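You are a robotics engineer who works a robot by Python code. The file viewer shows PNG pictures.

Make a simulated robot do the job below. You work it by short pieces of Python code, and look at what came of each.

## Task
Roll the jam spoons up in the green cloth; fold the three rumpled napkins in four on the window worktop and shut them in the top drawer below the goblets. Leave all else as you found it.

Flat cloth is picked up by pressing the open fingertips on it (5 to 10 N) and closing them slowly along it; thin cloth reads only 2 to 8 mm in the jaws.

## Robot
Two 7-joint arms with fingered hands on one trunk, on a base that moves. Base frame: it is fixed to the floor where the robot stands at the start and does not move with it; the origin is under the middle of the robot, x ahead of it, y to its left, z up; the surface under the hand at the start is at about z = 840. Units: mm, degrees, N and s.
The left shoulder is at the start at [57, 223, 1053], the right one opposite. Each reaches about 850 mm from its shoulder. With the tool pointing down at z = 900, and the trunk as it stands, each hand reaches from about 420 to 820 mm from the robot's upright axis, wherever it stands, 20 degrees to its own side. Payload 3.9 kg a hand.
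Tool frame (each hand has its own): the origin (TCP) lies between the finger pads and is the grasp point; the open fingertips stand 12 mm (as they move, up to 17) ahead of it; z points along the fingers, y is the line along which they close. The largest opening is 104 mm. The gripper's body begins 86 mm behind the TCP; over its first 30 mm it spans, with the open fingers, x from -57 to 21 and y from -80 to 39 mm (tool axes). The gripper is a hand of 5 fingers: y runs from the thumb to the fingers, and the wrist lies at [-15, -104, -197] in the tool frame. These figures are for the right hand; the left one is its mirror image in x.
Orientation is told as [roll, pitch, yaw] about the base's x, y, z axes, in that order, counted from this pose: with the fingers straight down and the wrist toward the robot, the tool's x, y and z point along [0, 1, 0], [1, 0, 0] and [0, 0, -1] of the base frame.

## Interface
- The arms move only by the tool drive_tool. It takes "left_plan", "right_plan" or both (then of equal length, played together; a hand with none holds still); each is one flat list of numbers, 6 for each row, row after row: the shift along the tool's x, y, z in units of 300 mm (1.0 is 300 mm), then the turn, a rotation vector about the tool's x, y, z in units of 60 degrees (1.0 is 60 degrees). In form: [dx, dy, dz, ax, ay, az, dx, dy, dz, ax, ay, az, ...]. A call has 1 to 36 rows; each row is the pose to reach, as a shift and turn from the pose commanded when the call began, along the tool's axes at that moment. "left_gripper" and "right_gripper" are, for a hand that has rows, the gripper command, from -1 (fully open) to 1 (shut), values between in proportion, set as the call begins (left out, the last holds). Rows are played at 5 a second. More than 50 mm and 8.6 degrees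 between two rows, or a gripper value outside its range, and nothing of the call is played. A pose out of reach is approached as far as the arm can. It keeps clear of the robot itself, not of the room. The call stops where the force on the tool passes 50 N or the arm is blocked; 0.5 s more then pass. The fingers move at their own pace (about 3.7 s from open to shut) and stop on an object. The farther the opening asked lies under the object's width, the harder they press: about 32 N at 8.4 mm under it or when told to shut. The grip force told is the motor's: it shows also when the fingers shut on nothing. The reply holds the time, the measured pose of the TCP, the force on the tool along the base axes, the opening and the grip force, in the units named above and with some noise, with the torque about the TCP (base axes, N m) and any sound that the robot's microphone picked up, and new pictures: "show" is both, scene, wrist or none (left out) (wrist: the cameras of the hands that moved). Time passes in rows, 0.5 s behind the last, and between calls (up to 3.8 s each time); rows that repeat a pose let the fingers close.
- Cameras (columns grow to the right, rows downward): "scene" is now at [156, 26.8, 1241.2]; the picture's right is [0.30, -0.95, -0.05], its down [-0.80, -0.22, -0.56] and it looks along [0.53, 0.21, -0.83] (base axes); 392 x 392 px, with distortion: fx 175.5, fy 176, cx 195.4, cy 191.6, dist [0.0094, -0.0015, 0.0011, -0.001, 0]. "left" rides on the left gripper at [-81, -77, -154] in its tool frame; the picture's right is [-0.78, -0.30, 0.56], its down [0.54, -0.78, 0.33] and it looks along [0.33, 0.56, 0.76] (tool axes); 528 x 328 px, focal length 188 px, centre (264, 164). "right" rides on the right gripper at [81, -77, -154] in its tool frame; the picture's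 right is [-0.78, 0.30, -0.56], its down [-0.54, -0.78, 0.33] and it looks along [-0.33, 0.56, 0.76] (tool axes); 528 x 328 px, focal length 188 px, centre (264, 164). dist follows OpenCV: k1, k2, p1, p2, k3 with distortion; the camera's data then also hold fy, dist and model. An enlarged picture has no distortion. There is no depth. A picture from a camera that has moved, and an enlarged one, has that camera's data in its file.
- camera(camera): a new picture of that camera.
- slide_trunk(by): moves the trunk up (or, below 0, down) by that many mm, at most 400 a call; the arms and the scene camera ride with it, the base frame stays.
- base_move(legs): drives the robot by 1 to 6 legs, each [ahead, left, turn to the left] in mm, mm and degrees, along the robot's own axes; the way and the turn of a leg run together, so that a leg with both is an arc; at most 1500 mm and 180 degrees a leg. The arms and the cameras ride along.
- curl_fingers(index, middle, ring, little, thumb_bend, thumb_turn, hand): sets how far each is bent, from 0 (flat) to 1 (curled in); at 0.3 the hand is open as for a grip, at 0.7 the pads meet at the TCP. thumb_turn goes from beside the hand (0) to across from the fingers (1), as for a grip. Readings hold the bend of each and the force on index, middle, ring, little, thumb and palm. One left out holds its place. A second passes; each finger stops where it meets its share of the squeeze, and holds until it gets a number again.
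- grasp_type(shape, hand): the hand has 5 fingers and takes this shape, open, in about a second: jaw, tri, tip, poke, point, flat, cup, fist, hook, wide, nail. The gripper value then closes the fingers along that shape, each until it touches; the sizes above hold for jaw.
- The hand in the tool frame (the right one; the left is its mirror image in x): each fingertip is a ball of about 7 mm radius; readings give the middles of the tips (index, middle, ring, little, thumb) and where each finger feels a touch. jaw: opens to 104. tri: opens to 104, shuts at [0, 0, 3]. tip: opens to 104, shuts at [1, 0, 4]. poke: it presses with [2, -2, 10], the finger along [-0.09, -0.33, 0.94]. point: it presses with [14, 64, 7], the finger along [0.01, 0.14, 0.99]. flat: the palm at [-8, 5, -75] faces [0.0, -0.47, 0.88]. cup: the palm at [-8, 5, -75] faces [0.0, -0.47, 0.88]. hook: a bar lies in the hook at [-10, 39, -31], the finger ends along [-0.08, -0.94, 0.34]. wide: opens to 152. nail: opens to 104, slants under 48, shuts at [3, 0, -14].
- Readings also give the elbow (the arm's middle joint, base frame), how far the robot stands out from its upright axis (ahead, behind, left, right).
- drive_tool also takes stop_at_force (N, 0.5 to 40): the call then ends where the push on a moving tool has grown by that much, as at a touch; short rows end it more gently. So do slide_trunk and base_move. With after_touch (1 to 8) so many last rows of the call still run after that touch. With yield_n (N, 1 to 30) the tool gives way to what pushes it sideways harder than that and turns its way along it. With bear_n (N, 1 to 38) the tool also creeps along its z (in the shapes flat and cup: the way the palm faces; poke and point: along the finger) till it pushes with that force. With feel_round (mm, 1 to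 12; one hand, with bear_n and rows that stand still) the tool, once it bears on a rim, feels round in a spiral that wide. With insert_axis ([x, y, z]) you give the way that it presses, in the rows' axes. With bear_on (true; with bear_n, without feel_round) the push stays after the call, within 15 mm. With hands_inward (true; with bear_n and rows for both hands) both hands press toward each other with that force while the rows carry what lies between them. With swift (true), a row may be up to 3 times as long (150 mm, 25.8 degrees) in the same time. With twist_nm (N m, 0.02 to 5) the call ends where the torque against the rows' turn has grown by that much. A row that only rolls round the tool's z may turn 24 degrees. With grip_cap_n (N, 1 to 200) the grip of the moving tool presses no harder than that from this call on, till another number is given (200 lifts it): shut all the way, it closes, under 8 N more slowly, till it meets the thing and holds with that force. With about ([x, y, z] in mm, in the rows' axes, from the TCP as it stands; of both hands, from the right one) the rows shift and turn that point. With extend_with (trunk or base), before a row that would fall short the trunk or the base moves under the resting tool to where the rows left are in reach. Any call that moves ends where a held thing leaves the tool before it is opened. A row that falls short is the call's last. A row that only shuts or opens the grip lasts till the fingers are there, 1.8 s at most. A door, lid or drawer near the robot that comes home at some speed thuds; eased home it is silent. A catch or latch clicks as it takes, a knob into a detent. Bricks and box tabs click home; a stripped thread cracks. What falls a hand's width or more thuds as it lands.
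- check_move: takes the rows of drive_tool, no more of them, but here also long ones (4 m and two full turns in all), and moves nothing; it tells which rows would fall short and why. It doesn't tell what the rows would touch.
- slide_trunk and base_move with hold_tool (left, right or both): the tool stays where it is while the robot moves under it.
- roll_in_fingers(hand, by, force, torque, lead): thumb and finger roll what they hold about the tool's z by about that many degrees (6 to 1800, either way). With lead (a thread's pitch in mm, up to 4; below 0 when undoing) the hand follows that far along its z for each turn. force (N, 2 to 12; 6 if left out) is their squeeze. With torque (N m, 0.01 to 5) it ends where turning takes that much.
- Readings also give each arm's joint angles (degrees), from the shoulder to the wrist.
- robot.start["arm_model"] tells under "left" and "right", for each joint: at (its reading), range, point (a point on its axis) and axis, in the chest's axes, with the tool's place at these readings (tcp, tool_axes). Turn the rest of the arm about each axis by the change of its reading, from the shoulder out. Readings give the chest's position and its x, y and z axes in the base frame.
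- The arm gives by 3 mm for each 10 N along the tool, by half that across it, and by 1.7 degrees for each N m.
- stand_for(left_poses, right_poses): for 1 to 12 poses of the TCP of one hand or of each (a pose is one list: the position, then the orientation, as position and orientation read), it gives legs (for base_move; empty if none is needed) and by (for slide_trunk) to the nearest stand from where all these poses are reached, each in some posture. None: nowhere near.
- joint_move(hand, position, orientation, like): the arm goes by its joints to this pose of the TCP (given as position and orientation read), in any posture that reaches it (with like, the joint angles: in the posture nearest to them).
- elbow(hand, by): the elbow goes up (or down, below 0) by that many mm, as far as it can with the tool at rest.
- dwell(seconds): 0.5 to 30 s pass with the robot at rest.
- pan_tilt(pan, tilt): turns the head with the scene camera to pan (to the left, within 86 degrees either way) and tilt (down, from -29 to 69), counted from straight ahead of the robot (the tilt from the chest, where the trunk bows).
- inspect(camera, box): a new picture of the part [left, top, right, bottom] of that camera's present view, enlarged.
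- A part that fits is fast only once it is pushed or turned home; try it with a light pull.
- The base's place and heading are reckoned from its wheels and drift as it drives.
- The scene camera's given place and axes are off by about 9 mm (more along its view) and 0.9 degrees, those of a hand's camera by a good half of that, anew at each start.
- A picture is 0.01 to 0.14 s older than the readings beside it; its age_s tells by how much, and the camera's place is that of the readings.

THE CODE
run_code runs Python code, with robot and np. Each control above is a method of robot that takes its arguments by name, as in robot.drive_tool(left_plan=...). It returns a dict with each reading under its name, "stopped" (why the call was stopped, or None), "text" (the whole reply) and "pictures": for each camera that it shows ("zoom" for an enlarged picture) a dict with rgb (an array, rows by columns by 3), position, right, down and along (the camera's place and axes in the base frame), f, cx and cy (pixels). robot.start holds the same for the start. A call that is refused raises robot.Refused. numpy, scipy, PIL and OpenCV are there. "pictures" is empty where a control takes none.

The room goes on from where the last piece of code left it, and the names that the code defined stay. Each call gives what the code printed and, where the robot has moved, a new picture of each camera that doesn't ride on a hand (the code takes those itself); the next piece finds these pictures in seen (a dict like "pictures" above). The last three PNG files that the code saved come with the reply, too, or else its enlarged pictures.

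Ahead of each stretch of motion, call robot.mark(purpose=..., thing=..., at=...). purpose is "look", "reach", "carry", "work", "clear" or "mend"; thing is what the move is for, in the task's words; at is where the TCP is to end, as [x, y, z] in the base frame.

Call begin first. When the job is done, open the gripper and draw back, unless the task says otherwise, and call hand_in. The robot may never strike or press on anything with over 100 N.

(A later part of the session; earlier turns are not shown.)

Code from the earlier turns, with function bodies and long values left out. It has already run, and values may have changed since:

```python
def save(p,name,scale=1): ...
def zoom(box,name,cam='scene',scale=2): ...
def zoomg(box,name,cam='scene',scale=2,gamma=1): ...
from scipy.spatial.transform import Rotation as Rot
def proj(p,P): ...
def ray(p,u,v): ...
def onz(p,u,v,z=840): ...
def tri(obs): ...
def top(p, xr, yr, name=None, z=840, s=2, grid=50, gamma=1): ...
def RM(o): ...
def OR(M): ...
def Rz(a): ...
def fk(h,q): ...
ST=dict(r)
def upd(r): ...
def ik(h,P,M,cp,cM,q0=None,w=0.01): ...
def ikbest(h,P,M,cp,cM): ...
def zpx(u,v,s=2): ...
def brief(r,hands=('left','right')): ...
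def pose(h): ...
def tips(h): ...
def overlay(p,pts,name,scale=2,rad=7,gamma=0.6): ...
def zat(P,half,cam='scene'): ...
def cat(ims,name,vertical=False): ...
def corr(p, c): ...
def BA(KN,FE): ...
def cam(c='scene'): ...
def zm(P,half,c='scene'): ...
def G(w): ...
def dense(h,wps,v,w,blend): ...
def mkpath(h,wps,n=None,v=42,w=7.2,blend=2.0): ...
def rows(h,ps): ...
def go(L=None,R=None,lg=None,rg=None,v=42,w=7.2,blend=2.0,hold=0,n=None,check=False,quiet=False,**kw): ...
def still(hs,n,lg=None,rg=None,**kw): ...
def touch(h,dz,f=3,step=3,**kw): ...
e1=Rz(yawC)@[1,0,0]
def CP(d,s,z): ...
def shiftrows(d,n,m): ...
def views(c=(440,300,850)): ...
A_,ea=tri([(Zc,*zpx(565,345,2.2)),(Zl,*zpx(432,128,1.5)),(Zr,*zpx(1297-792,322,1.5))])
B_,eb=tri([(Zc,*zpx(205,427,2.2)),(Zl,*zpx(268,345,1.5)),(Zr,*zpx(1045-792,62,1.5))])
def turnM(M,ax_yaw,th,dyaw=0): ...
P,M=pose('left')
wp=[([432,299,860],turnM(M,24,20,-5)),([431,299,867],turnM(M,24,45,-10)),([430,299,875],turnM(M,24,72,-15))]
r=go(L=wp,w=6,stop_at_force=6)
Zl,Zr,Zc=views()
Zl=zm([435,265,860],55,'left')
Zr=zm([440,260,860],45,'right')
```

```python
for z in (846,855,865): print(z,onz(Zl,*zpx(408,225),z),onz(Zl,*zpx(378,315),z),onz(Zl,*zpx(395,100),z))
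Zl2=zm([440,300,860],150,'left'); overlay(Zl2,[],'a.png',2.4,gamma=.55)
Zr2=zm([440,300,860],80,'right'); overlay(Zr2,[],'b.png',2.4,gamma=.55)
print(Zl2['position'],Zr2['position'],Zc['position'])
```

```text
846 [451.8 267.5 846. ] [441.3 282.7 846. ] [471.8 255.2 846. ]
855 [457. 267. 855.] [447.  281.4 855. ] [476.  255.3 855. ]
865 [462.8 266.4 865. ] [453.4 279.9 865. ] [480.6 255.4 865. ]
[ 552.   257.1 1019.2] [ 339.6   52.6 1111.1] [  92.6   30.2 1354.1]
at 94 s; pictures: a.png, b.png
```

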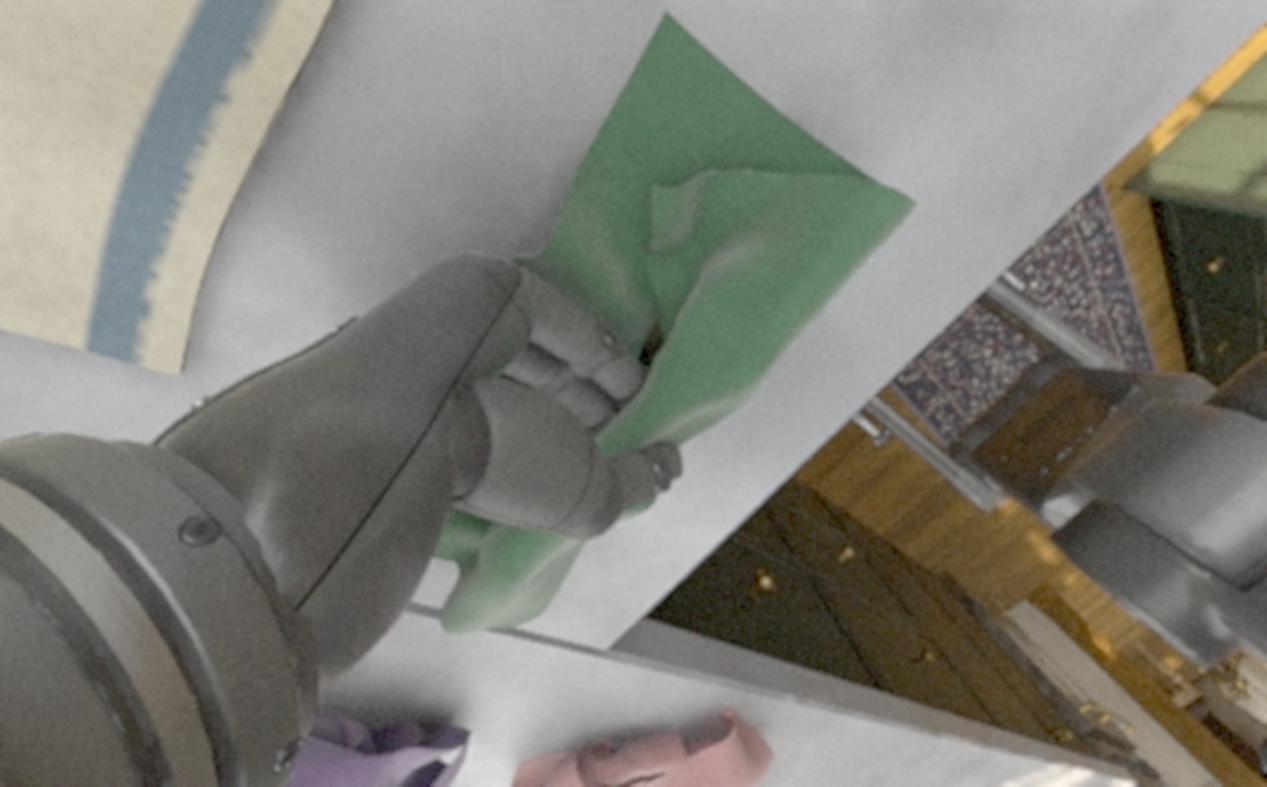

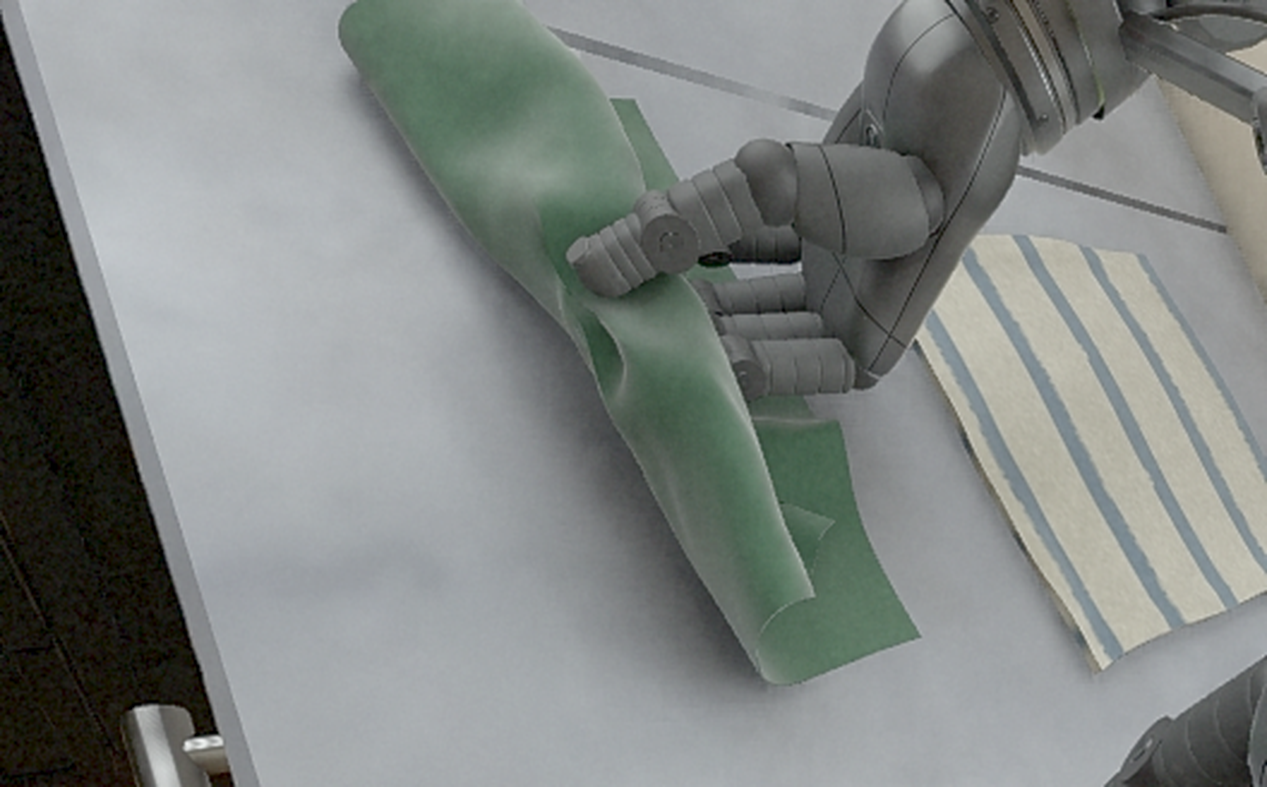

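```python
robot.mark(purpose='clear',thing='roll of spoons in the green cloth',at=[490,305,920])
r=go(L=[([442,299,866],turnM(M,24,50,-15))],w=6,stop_at_force=5)
P2,M2=pose('left')
r=go(L=[(P2+[3,0,2],None)],v=2,blend=1,lg=G(28),hold=2)
Zl2=zm([440,300,860],120,'left'); overlay(Zl2,[],'c.png',2,gamma=.55)
r=go(L=[(P2-45*M2[:,2]+[5,0,0],turnM(M,24,42,-15)),([460,420,960],[0,5,-20])],v=[14,40])
Zl,Zr,Zc=views()
```

```text
t 96.2 stopped: None
  left [441.8, 298.5, 866.3] [-17.1, 47.4, -13.7] F [-0.5, 0.2, 0.0] w 0.3 gf 7.0 ff [0.1, 0.0, 0.0, 0.0, 0.3, 0.0]
  >> left joints allow a turn about the tool's z of: [50.0, -90.0]
t 98.3 stopped: None
  left [445.3, 298.4, 871.8] [-16.8, 47.0, -13.5] F [-4.0, -0.2, 9.8] w 28.1 gf 0.0 ff [0.1, 4.8, 0.8, 0.0, 0.0, 0.0]
  >> left_mean force: [-4.18, 0.04, 9.96]
  >> left_touch: [-, [12.6, 39.7, -0.5], [30.8, 41.3, -6.3], -, -]
  >> right_mean force: [0.16, -0.07, 0.02]
  >> left joints allow a turn about the tool's z of: [50.0, -90.0]
t 101.3 stopped: None
  left [460.2, 421.2, 955.9] [-0.3, 5.7, -20.1] F [-0.3, 0.2, 0.2] w 28.4 gf 0.1 ff [0.1, 0.0, 0.0, 0.1, 0.0, 0.0]
  >> left joints allow a turn about the tool's z of: [90.0, -180.0]
at 101 s; pictures: scene, c.png, a.png, b.png
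```

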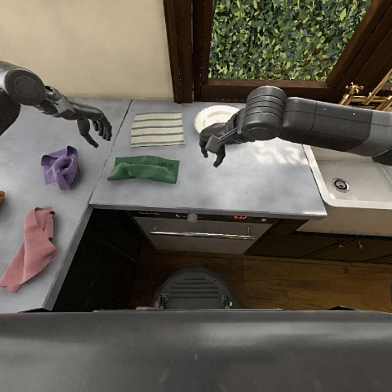

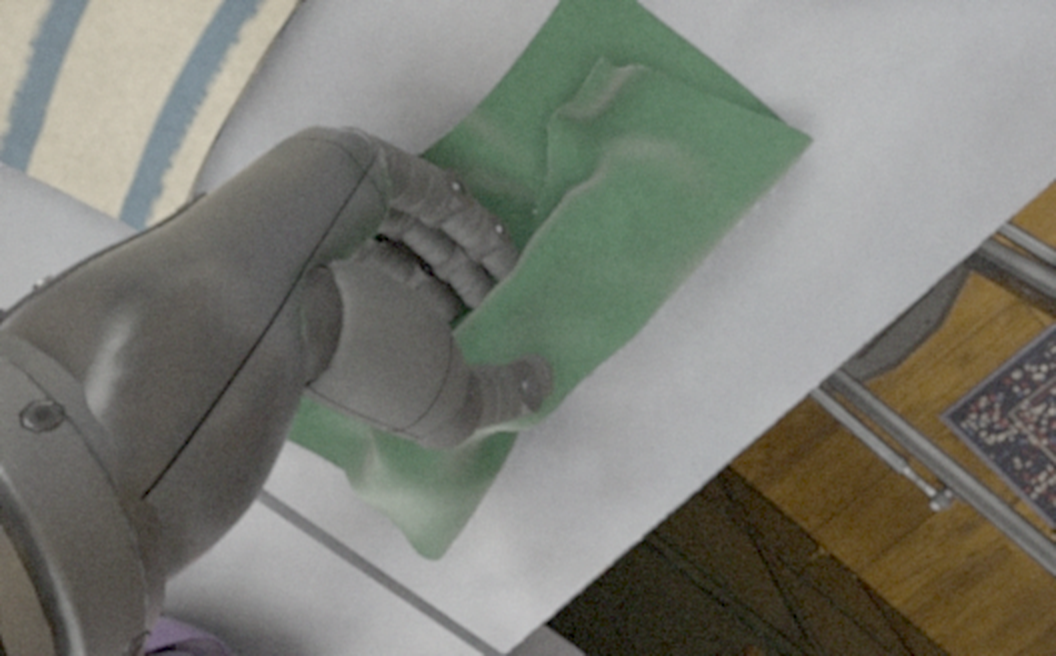

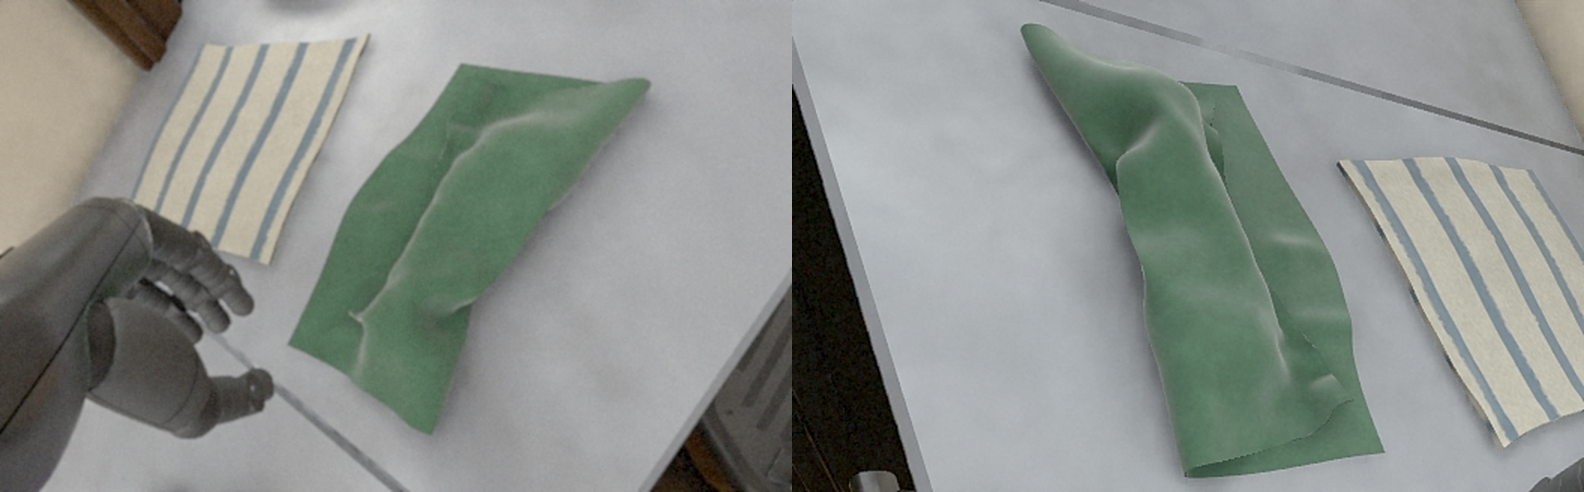

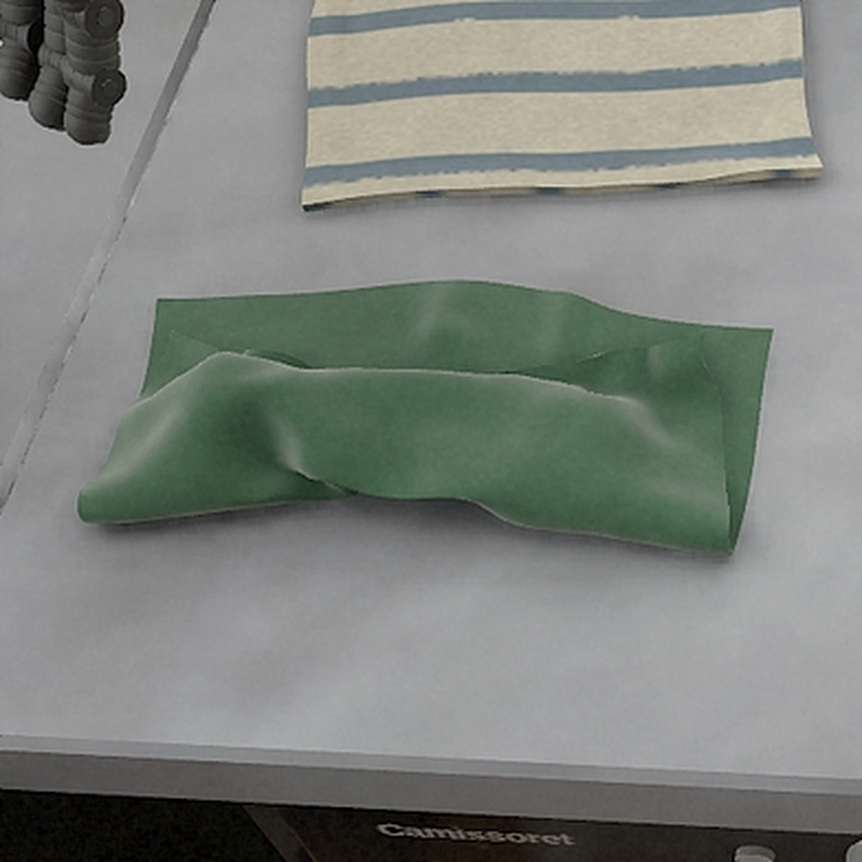

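```python
top(Zc,(330,600),(140,480),'c.png',z=843,s=3,grid=20,gamma=.7)
Zl=zm([450,300,850],90,'left'); Zr=zm([450,300,850],65,'right')
top(Zl,(330,600),(140,480),'a.png',z=843,s=3,grid=20,gamma=.6)
top(Zr,(330,600),(140,480),'b.png',z=843,s=3,grid=20,gamma=.6)
print(Zl['position'],Zr['position'],Zc['position'])
```

```text
[ 367.7  366.4 1117.3] [ 339.1   53.8 1111.2] [  91.1   31.2 1354.8]
at 101 s; pictures: c.png, a.png, b.png
```

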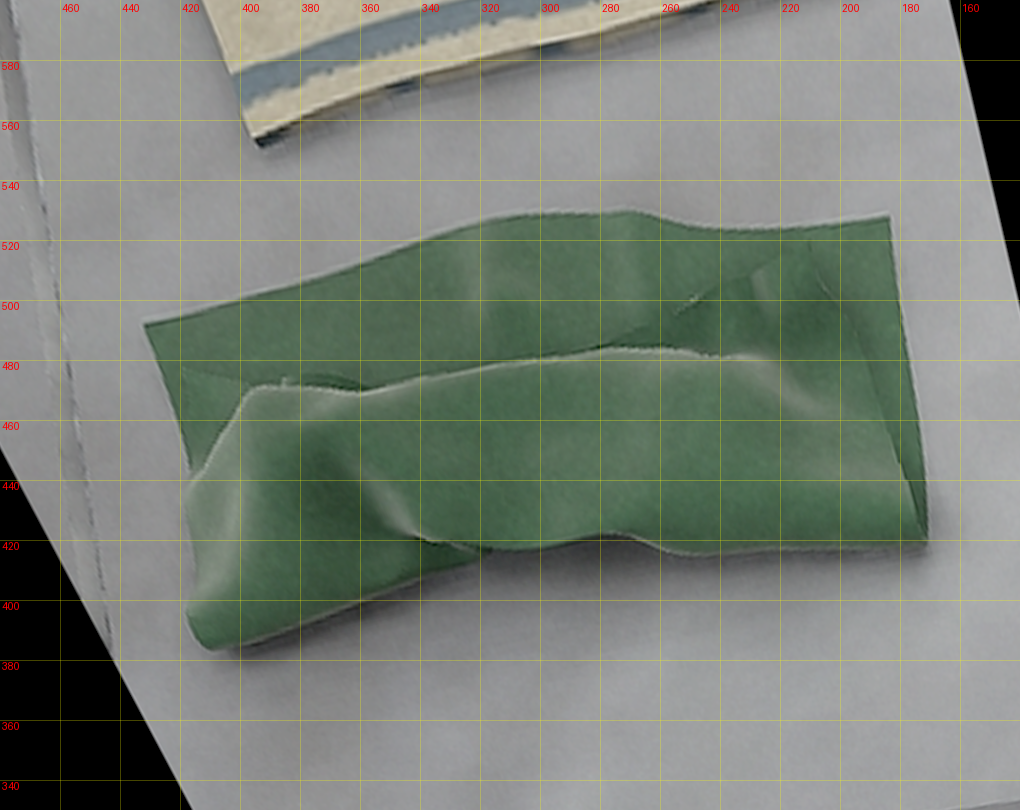

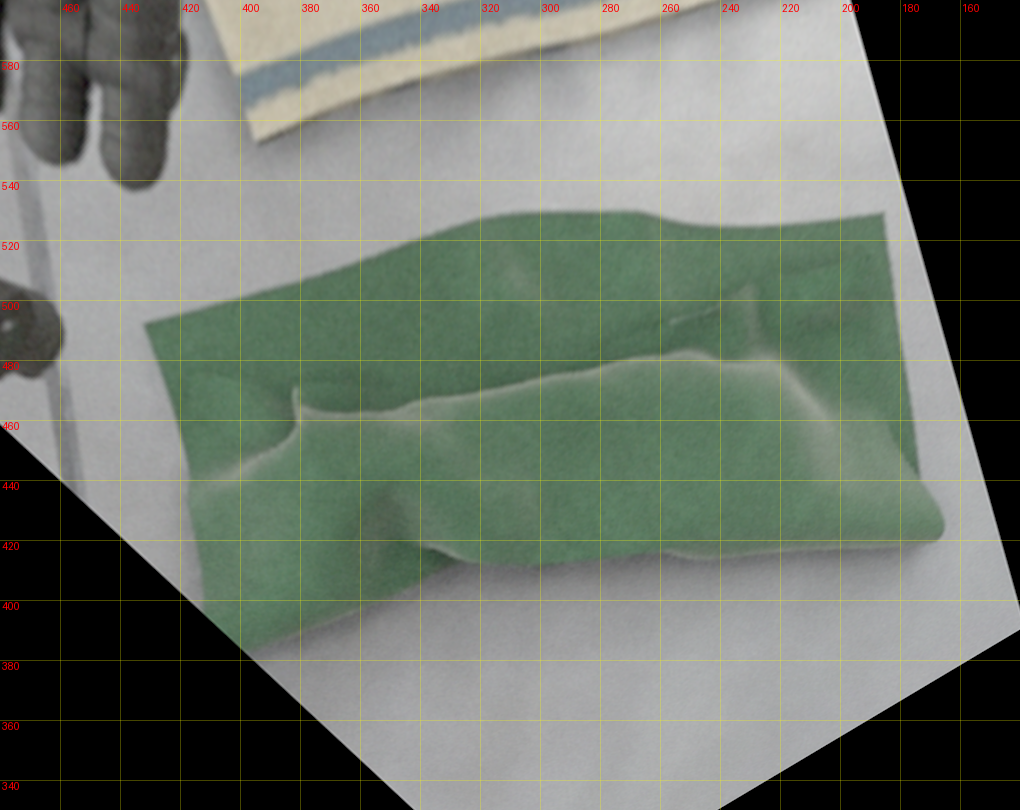

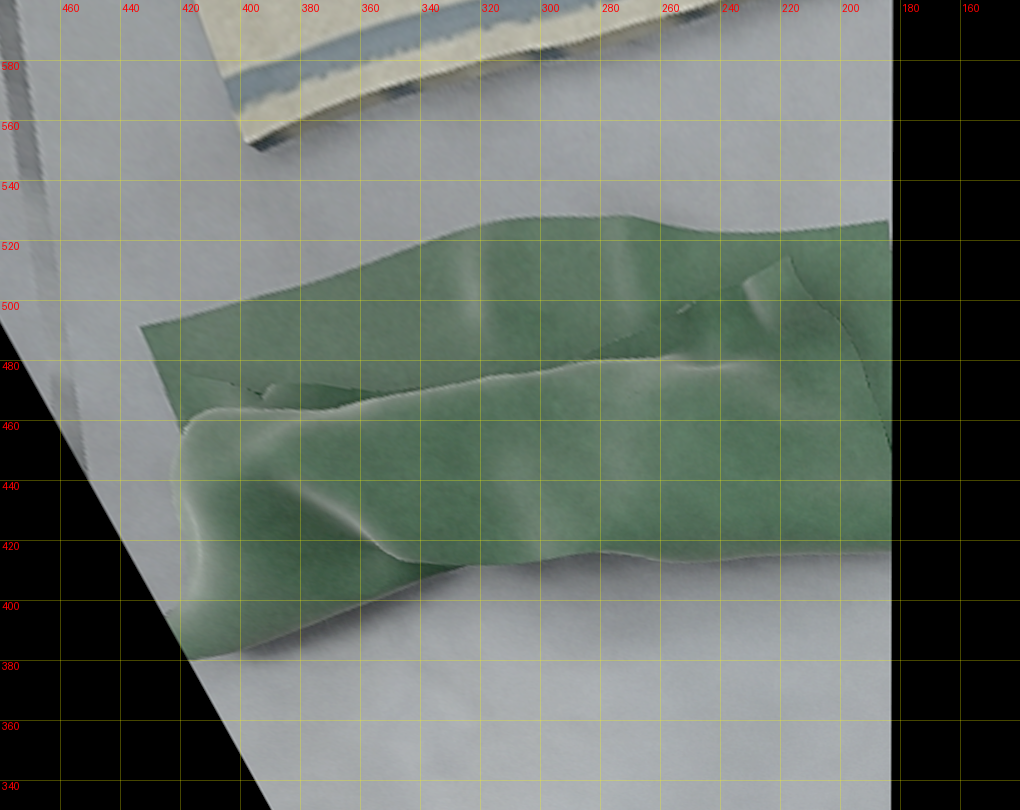

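```python
robot.mark(purpose='reach',thing='green cloth, far edge',at=[520.5,252,852])
upd(robot.grasp_type(shape='tip',hand='left'))
Lw=[([497,390,905],[0,0,-68]),([499.5,383,885],[0,0,-74]),([499.5,383,862],[0,0,-74])]
Rw=[([512,230,915],[0,0,80]),([520.5,252,885],[0,0,86]),([520.5,252,862],[0,0,86])]
go(L=Lw,R=Rw,check=True)
r=go(L=Lw[:1],R=Rw[:1],v=25,lg=G(26),rg=G(26))
r=go(L=Lw[1:],R=Rw[1:],v=15); print(tips('left')[[0,4]],tips('right')[[0,4]])
def pinchviews(h=70,c=(470,310,845),ch=45,dz=0):
    Zl=zm(pose('left')[0]-[0,0,dz],h,'left'); Zr=zm(pose('right')[0]-[0,0,dz],h,'right')
    cat([overlay(Zl,[],None,1.5),overlay(Zr,[],None,1.5)],'a.png')
    Zc=zm(c,ch); overlay(Zc,[],'b.png',2.2,gamma=.7); return Zl,Zr,Zc
Zl,Zr,Zc=pinchviews()
foot=lambda h:[np.r_[t[:2],842] for t in tips(h)[[0,4]]]
cat([overlay(Zl,foot('left'),None,1.5,rad=3),overlay(Zr,foot('right'),None,1.5,rad=3)],'a.png')
```

```text
10 rows; every row is in reach
left fingertips at the last pose, as now bent (base frame): [[515.0, 327.0, 860.0], [507.0, 389.0, 905.0], [521.0, 397.0, 915.0], [533.0, 401.0, 919.0], [483.0, 440.0, 860.0]]
right fingertips at the last pose, as now bent (base frame): [[521.0, 274.0, 858.0], [529.0, 248.0, 910.0], [545.0, 244.0, 917.0], [555.0, 242.0, 924.0], [518.0, 230.0, 859.0]]
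t 104.8 stopped: None
  left [496.9, 389.9, 905.3] [-0.2, 0.1, -68.2] F [-0.2, 0.0, 0.4] w 24.0 gf 0.1 ff [0.0, 0.1, 0.1, 0.0, 0.2, 0.0]
  right [511.4, 230.4, 915.2] [0.4, -0.1, 79.8] F [0.0, -0.2, -0.2] w 24.6 gf 0.0 ff [0.1, 0.1, 0.0, 0.1, 0.0, 0.0]
  >> left joints allow a turn about the tool's z of: [50.0, -230.0]
  >> right joints allow a turn about the tool's z of: [120.0, -40.0]
t 106.7 stopped: None
  left [500.0, 383.1, 861.6] [0.1, -0.1, -73.5] F [-0.4, 0.1, 0.3] w 24.0 gf 0.0 ff [0.0, 0.0, 0.0, 0.0, 0.0, 0.1]
  right [521.0, 251.9, 861.4] [-0.2, 0.0, 86.3] F [0.1, -0.2, 0.0] w 24.6 gf 0.0 ff [0.0, 0.1, 0.0, 0.0, 0.1, 0.1]
  >> left joints allow a turn about the tool's z of: [40.0, -230.0]
  >> right joints allow a turn about the tool's z of: [110.0, -20.0]
[[505.3 363.2 857.1]
 [493.7 403.7 858.3]] [[521.5 270.9 857. ]
 [520.5 231.1 858.3]]
at 107 s; pictures: scene, b.png, a.png
```

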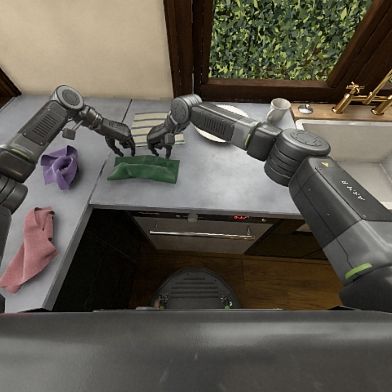

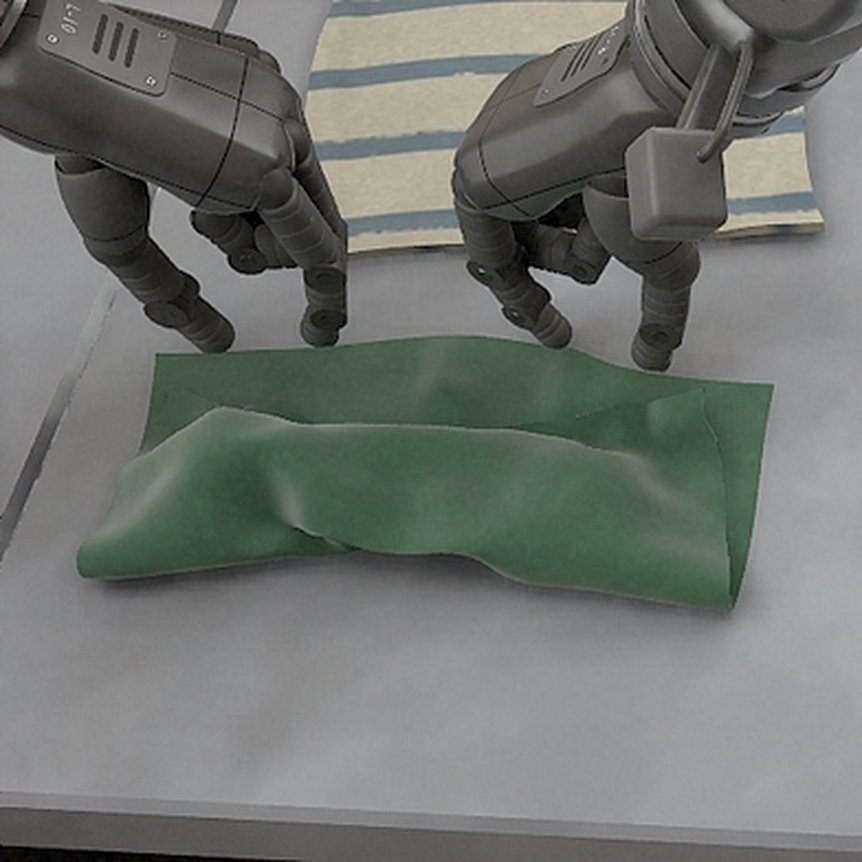

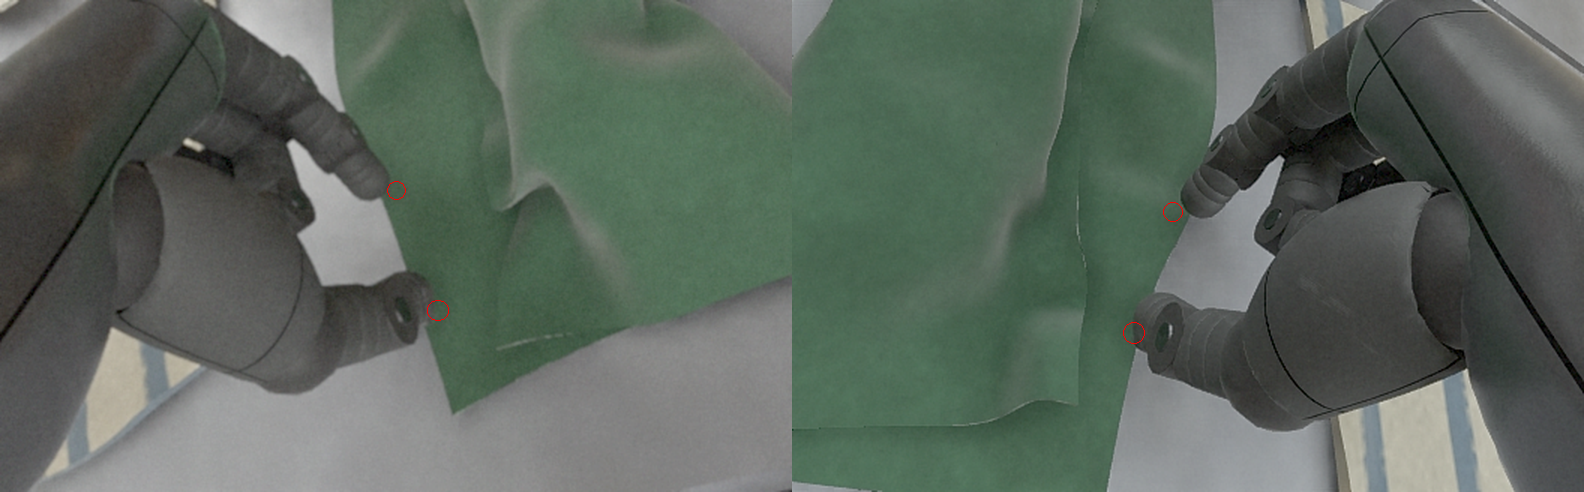

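```python
r=go(L=[([496,382,853.5],None)],R=[([517,252,853.5],None)],v=5,blend=1,hold=2,bear_n=6)
robot.mark(purpose='work',thing='green cloth, wind the far edge round the spoons',at=[385,240,860])
r=robot.drive_tool(left_plan=shiftrows([0,8,0],4,7),right_plan=shiftrows([0,8,0],4,7),left_gripper=1,right_gripper=1,bear_n=6,grip_cap_n=20); brief(r)
PL,PR=pose('left')[0],pose('right')[0]
def rel(P,d,z): return np.r_[(P+d*e1)[:2],z]
r=go(L=[(rel(PL,-6,872),None),(rel(PL,-40,903),None),(rel(PL,-58,918),None)],R=[(rel(PR,-6,872),None),(rel(PR,-40,903),None),(rel(PR,-58,918),None)],v=12)
Zl,Zr,Zc=pinchviews(100,dz=25)
```

```text
t 108.2 stopped: None
  left [496.2, 381.9, 852.8] [0.3, -0.3, -73.5] F [-0.4, -0.2, 8.0] w 26.5 gf 0.1 ff [0.8, 0.1, 0.1, 0.0, 0.7, 0.0]
  right [517.1, 252.6, 851.9] [-0.4, 0.0, 86.3] F [1.0, -0.7, 7.5] w 27.8 gf 0.2 ff [1.2, 0.0, 0.0, 0.0, 0.6, 0.0]
  >> left_mean force: [0.34, 0.64, 9.01]
  >> left_touch: [[-3.1, 20.6, 11.7], -, -, -, [-3.2, -24.4, 12.5]]
  >> right_mean force: [1.07, -1.05, 8.66]
  >> right_touch: [[3.5, 20.8, 11.7], -, -, -, [4.0, -24.6, 12.2]]
  >> left joints allow a turn about the tool's z of: [40.0, -230.0]
  >> right joints allow a turn about the tool's z of: [110.0, -20.0]
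t 110.2 stopped: None
  left [497.5, 373.2, 853.4] [0.2, -0.2, -73.5] F [-1.0, 0.1, 4.8] w 0.0 gf 20.1 ff [0.1, 0.0, 0.0, 0.0, 0.0, 0.1]
  right [516.7, 260.1, 852.8] [-0.3, -0.1, 86.2] F [-0.6, -1.1, 7.3] w 0.0 gf 0.0 ff [0.0, 0.0, 0.0, 0.1, 0.1, 0.0]
  >> left_mean force: [-0.28, -0.79, 5.88]
  >> right_mean force: [0.85, 0.39, 6.17]
  >> left joints allow a turn about the tool's z of: [40.0, -230.0]
  >> right joints allow a turn about the tool's z of: [110.0, -20.0]
t 112.7 stopped: None
  left [440.2, 367.2, 915.2] [0.1, -0.1, -73.5] F [-0.4, 0.2, 0.1] w 0.0 gf 20.0 ff [0.0, 0.0, 0.1, 0.0, 0.1, 0.0]
  right [460.7, 252.4, 913.9] [-0.3, 0.0, 86.2] F [0.3, 0.1, -0.2] w 0.0 gf 3.3 ff [0.0, 0.0, 0.0, 0.1, 0.0, 0.1]
  >> left joints allow a turn about the tool's z of: [120.0, -210.0]
  >> right joints allow a turn about the tool's z of: [120.0, -50.0]
at 113 s; pictures: scene, a.png, b.png
```

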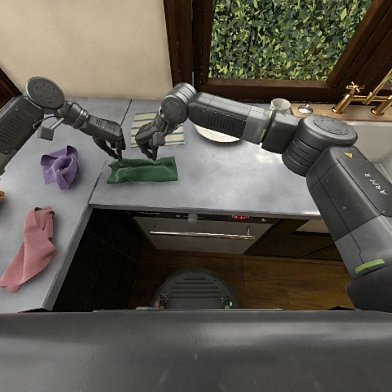

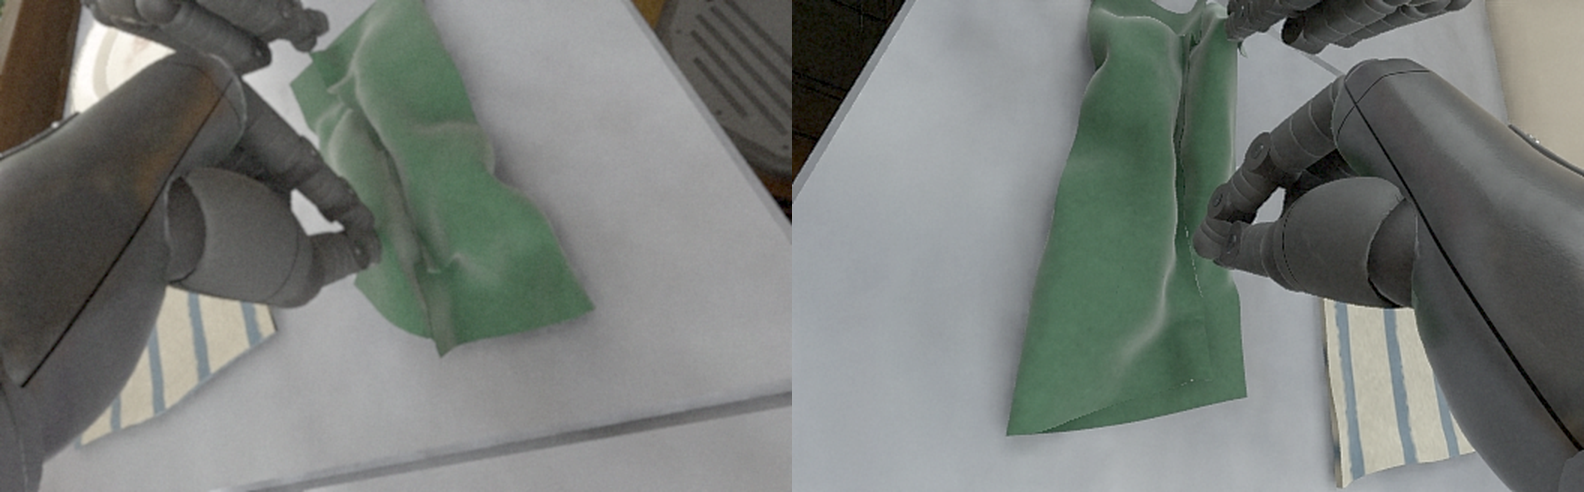

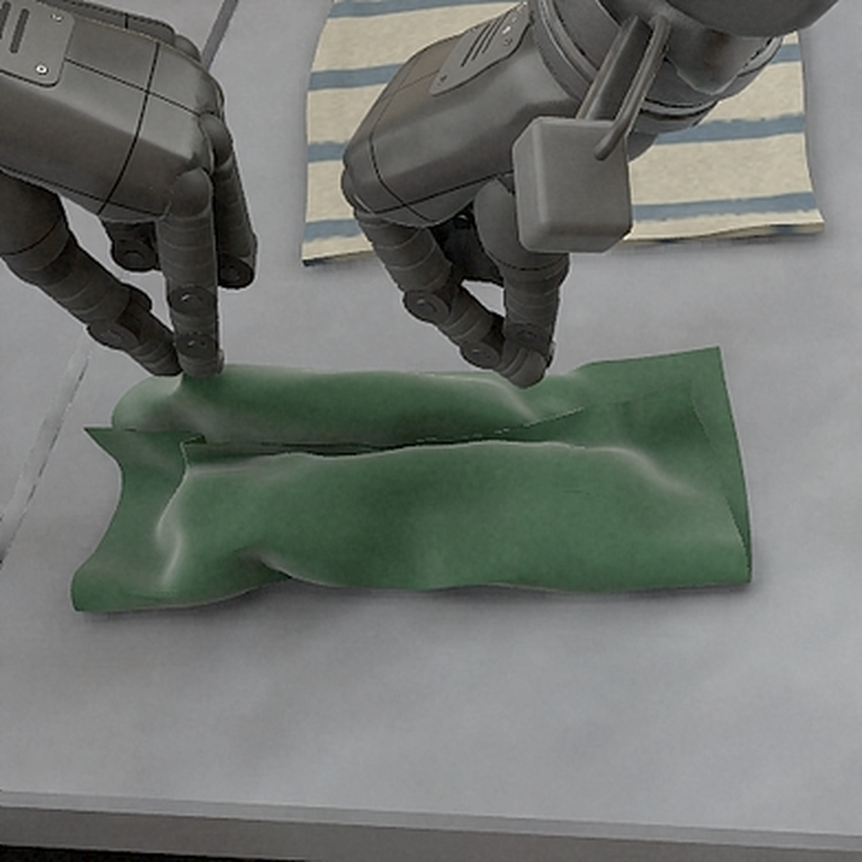

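```python
print(ST['left_fingertips'],ST['right_fingertips'],ST['left_bend'],ST['right_bend'])
Za=zm(pose('left')[0]-[0,0,25],50,'left'); Zb=zm(pose('left')[0]-[0,0,25],45,'right')
cat([overlay(Za,[],None,1.5),overlay(Zb,[],None,1.5)],'a.png')
Zd=zm(pose('left')[0]-[0,0,25],22); Ze=zm(pose('right')[0],22)
cat([overlay(Zd,[],None,2),overlay(Ze,[],None,2)],'b.png')
Zr=zm([470,290,860],130,'right'); overlay(Zr,[],'c.png',2.4)
```

```text
[[-1.8, 2.6, 4.3], [9.1, -2.5, -58.1], [25.2, -4.8, -64.6], [36.4, -5.9, -70.4], [0.0, -8.1, 3.6]] [[5.3, -4.7, -1.0], [-8.8, -2.0, -54.3], [-25.3, -6.0, -61.3], [-36.2, -8.3, -65.6], [-5.7, 0.3, 2.8]] [0.7, 1.0, 1.0, 1.0, 0.7, 1.0] [0.74, 0.97, 0.99, 0.99, 0.32, 1.0]
at 113 s; pictures: a.png, b.png, c.png
```

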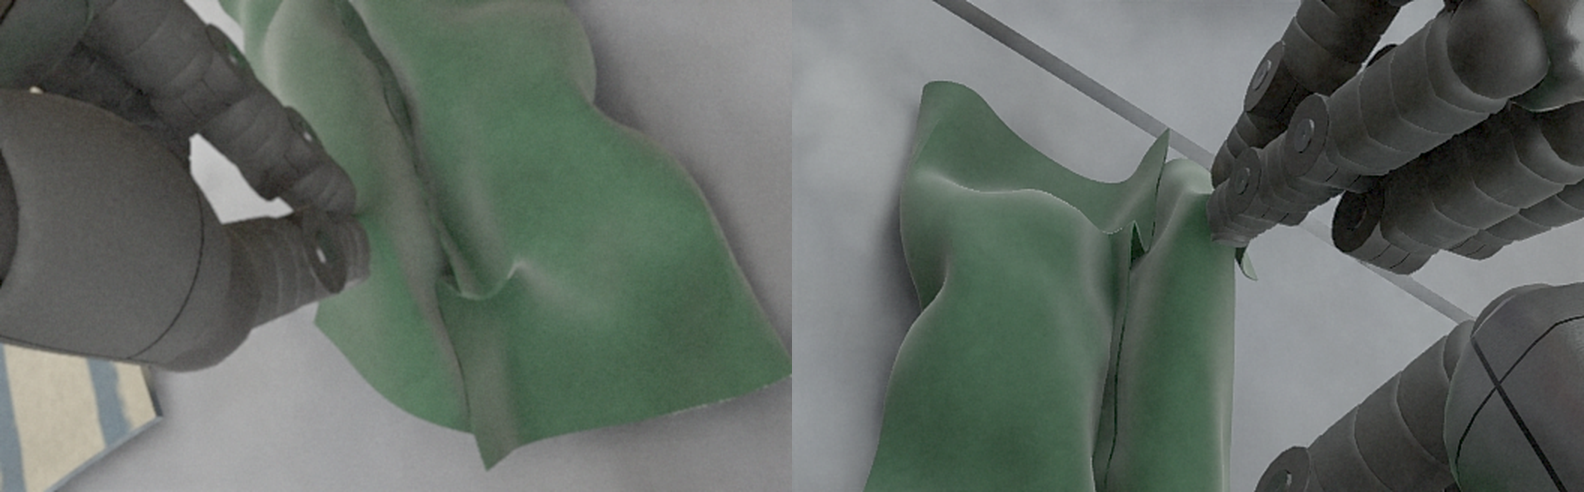

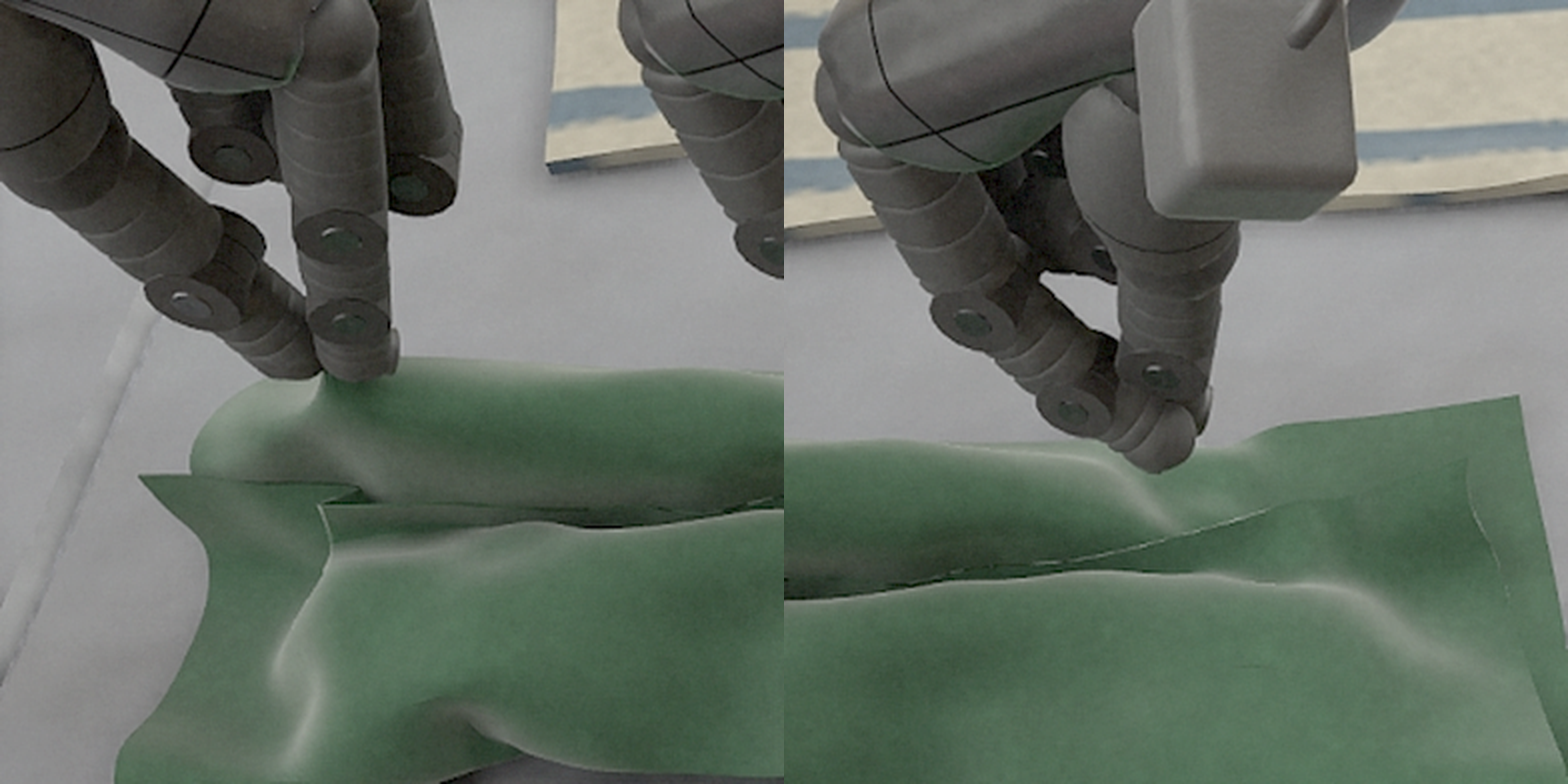

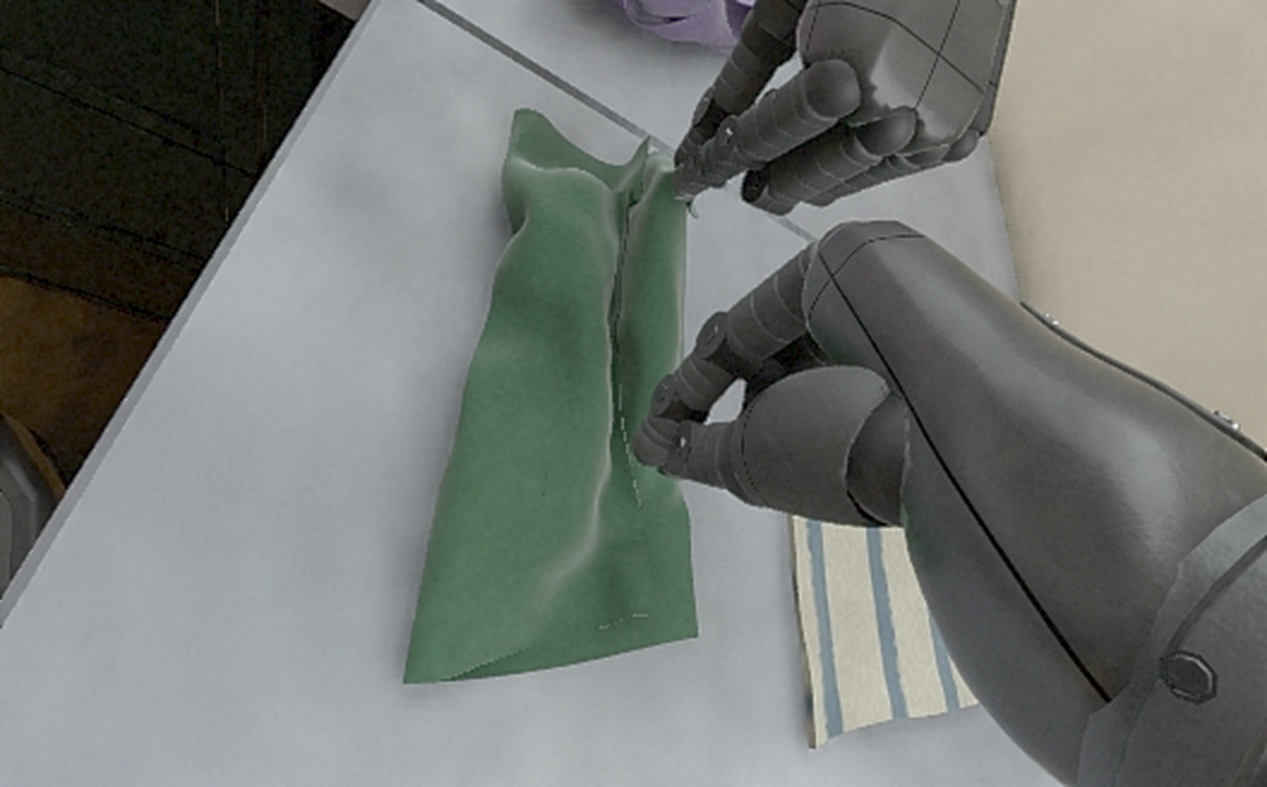

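```python
Zr=zm([500,230,845],60,'right')
top(Zr,(420,560),(160,340),'a.png',z=843,s=5,grid=10,gamma=.55)
Zc=zm([480,250,845],28); top(Zc,(420,560),(160,340),'b.png',z=843,s=5,grid=10,gamma=.55)
Zl=zm([490,240,845],40,'left'); top(Zl,(420,560),(160,340),'c.png',z=843,s=5,grid=10,gamma=.55)
```

```text
at 113 s; pictures: a.png, b.png, c.png
```

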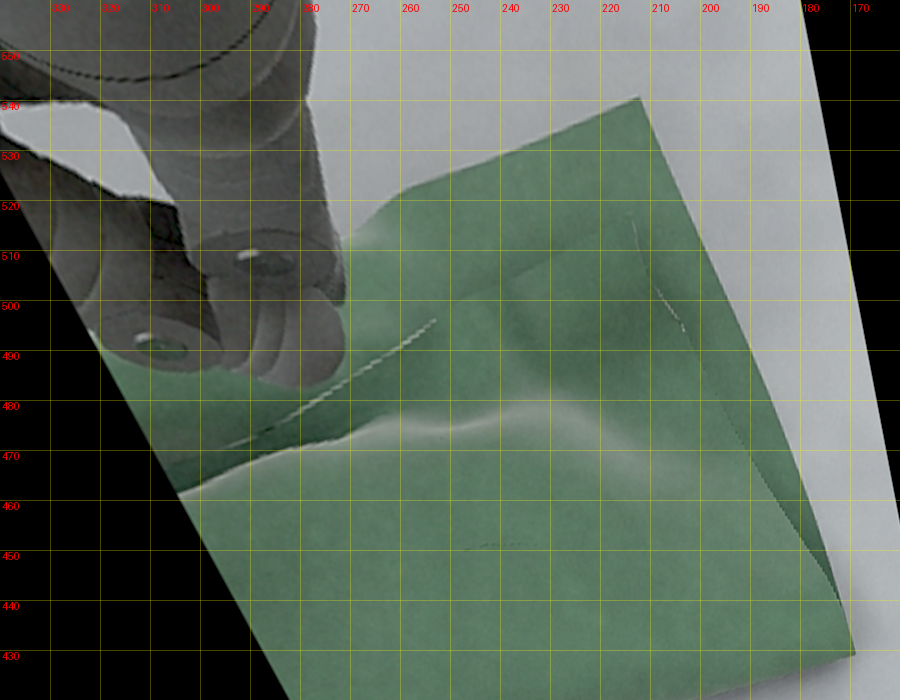

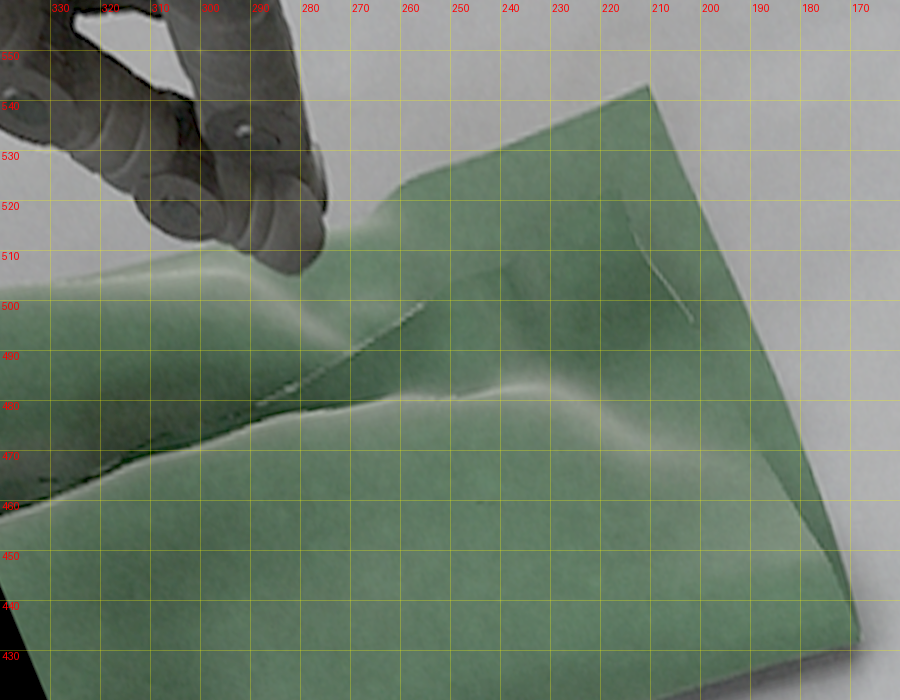

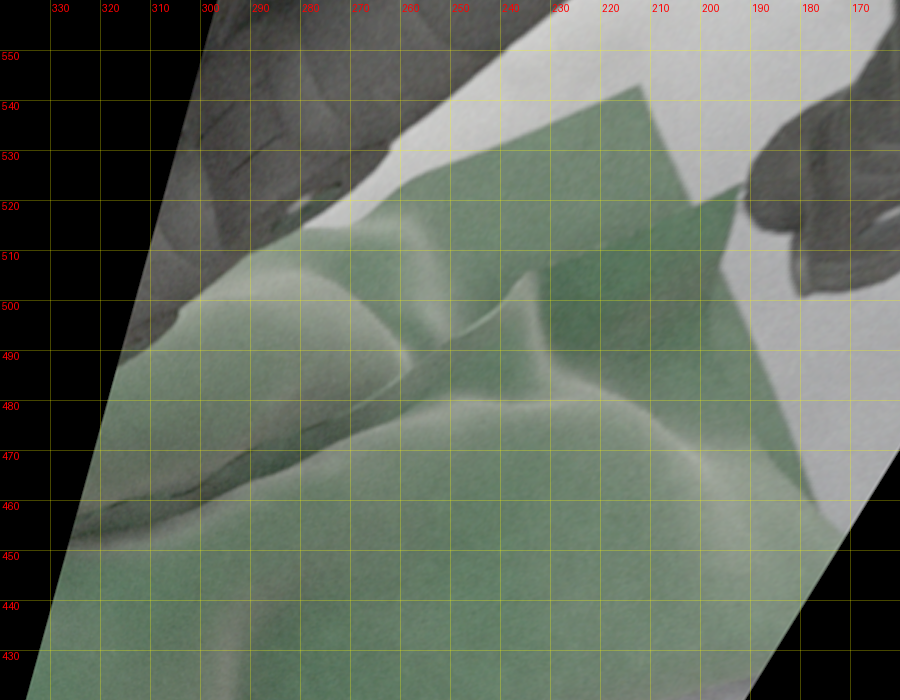

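```python
robot.mark(purpose='mend',thing='green cloth, far edge',at=[522,241,853])
Rw=[([515,241,900],[0,0,108]),([522,241,880],[0,0,111]),([522,241,861],[0,0,111])]
go(R=Rw,check=True)
r=go(R=Rw,v=[20,15,10],rg=G(31)); print(r['right_fingertips'],tips('right')[[0,4]])
Zr=zm(pose('right')[0],70,'right'); overlay(Zr,foot('right'),'a.png',2,rad=3)
```

```text
6 rows; every row is in reach
right fingertips at the last pose, as now bent (base frame): [[518.0, 236.0, 862.0], [530.0, 243.0, 915.0], [547.0, 245.0, 922.0], [558.0, 247.0, 927.0], [527.0, 243.0, 858.0]]
t 114.9 stopped: None
  right [521.9, 241.5, 860.5] [0.3, 0.2, 111.0] F [0.3, -0.1, 0.2] w 28.6 gf 0.1 ff [0.0, 0.1, 0.1, 0.1, 0.1, 0.1]
  >> right joints allow a turn about the tool's z of: [140.0, 0.0]
[[-0.1, 22.0, 4.5], [-9.0, -4.1, -46.8], [-25.1, -6.4, -55.4], [-36.6, -8.4, -62.1], [-1.1, -23.6, 4.7]] [[514.1 262.1 855.9]
 [531.4 219.8 855.9]]
at 115 s; pictures: scene, a.png
```

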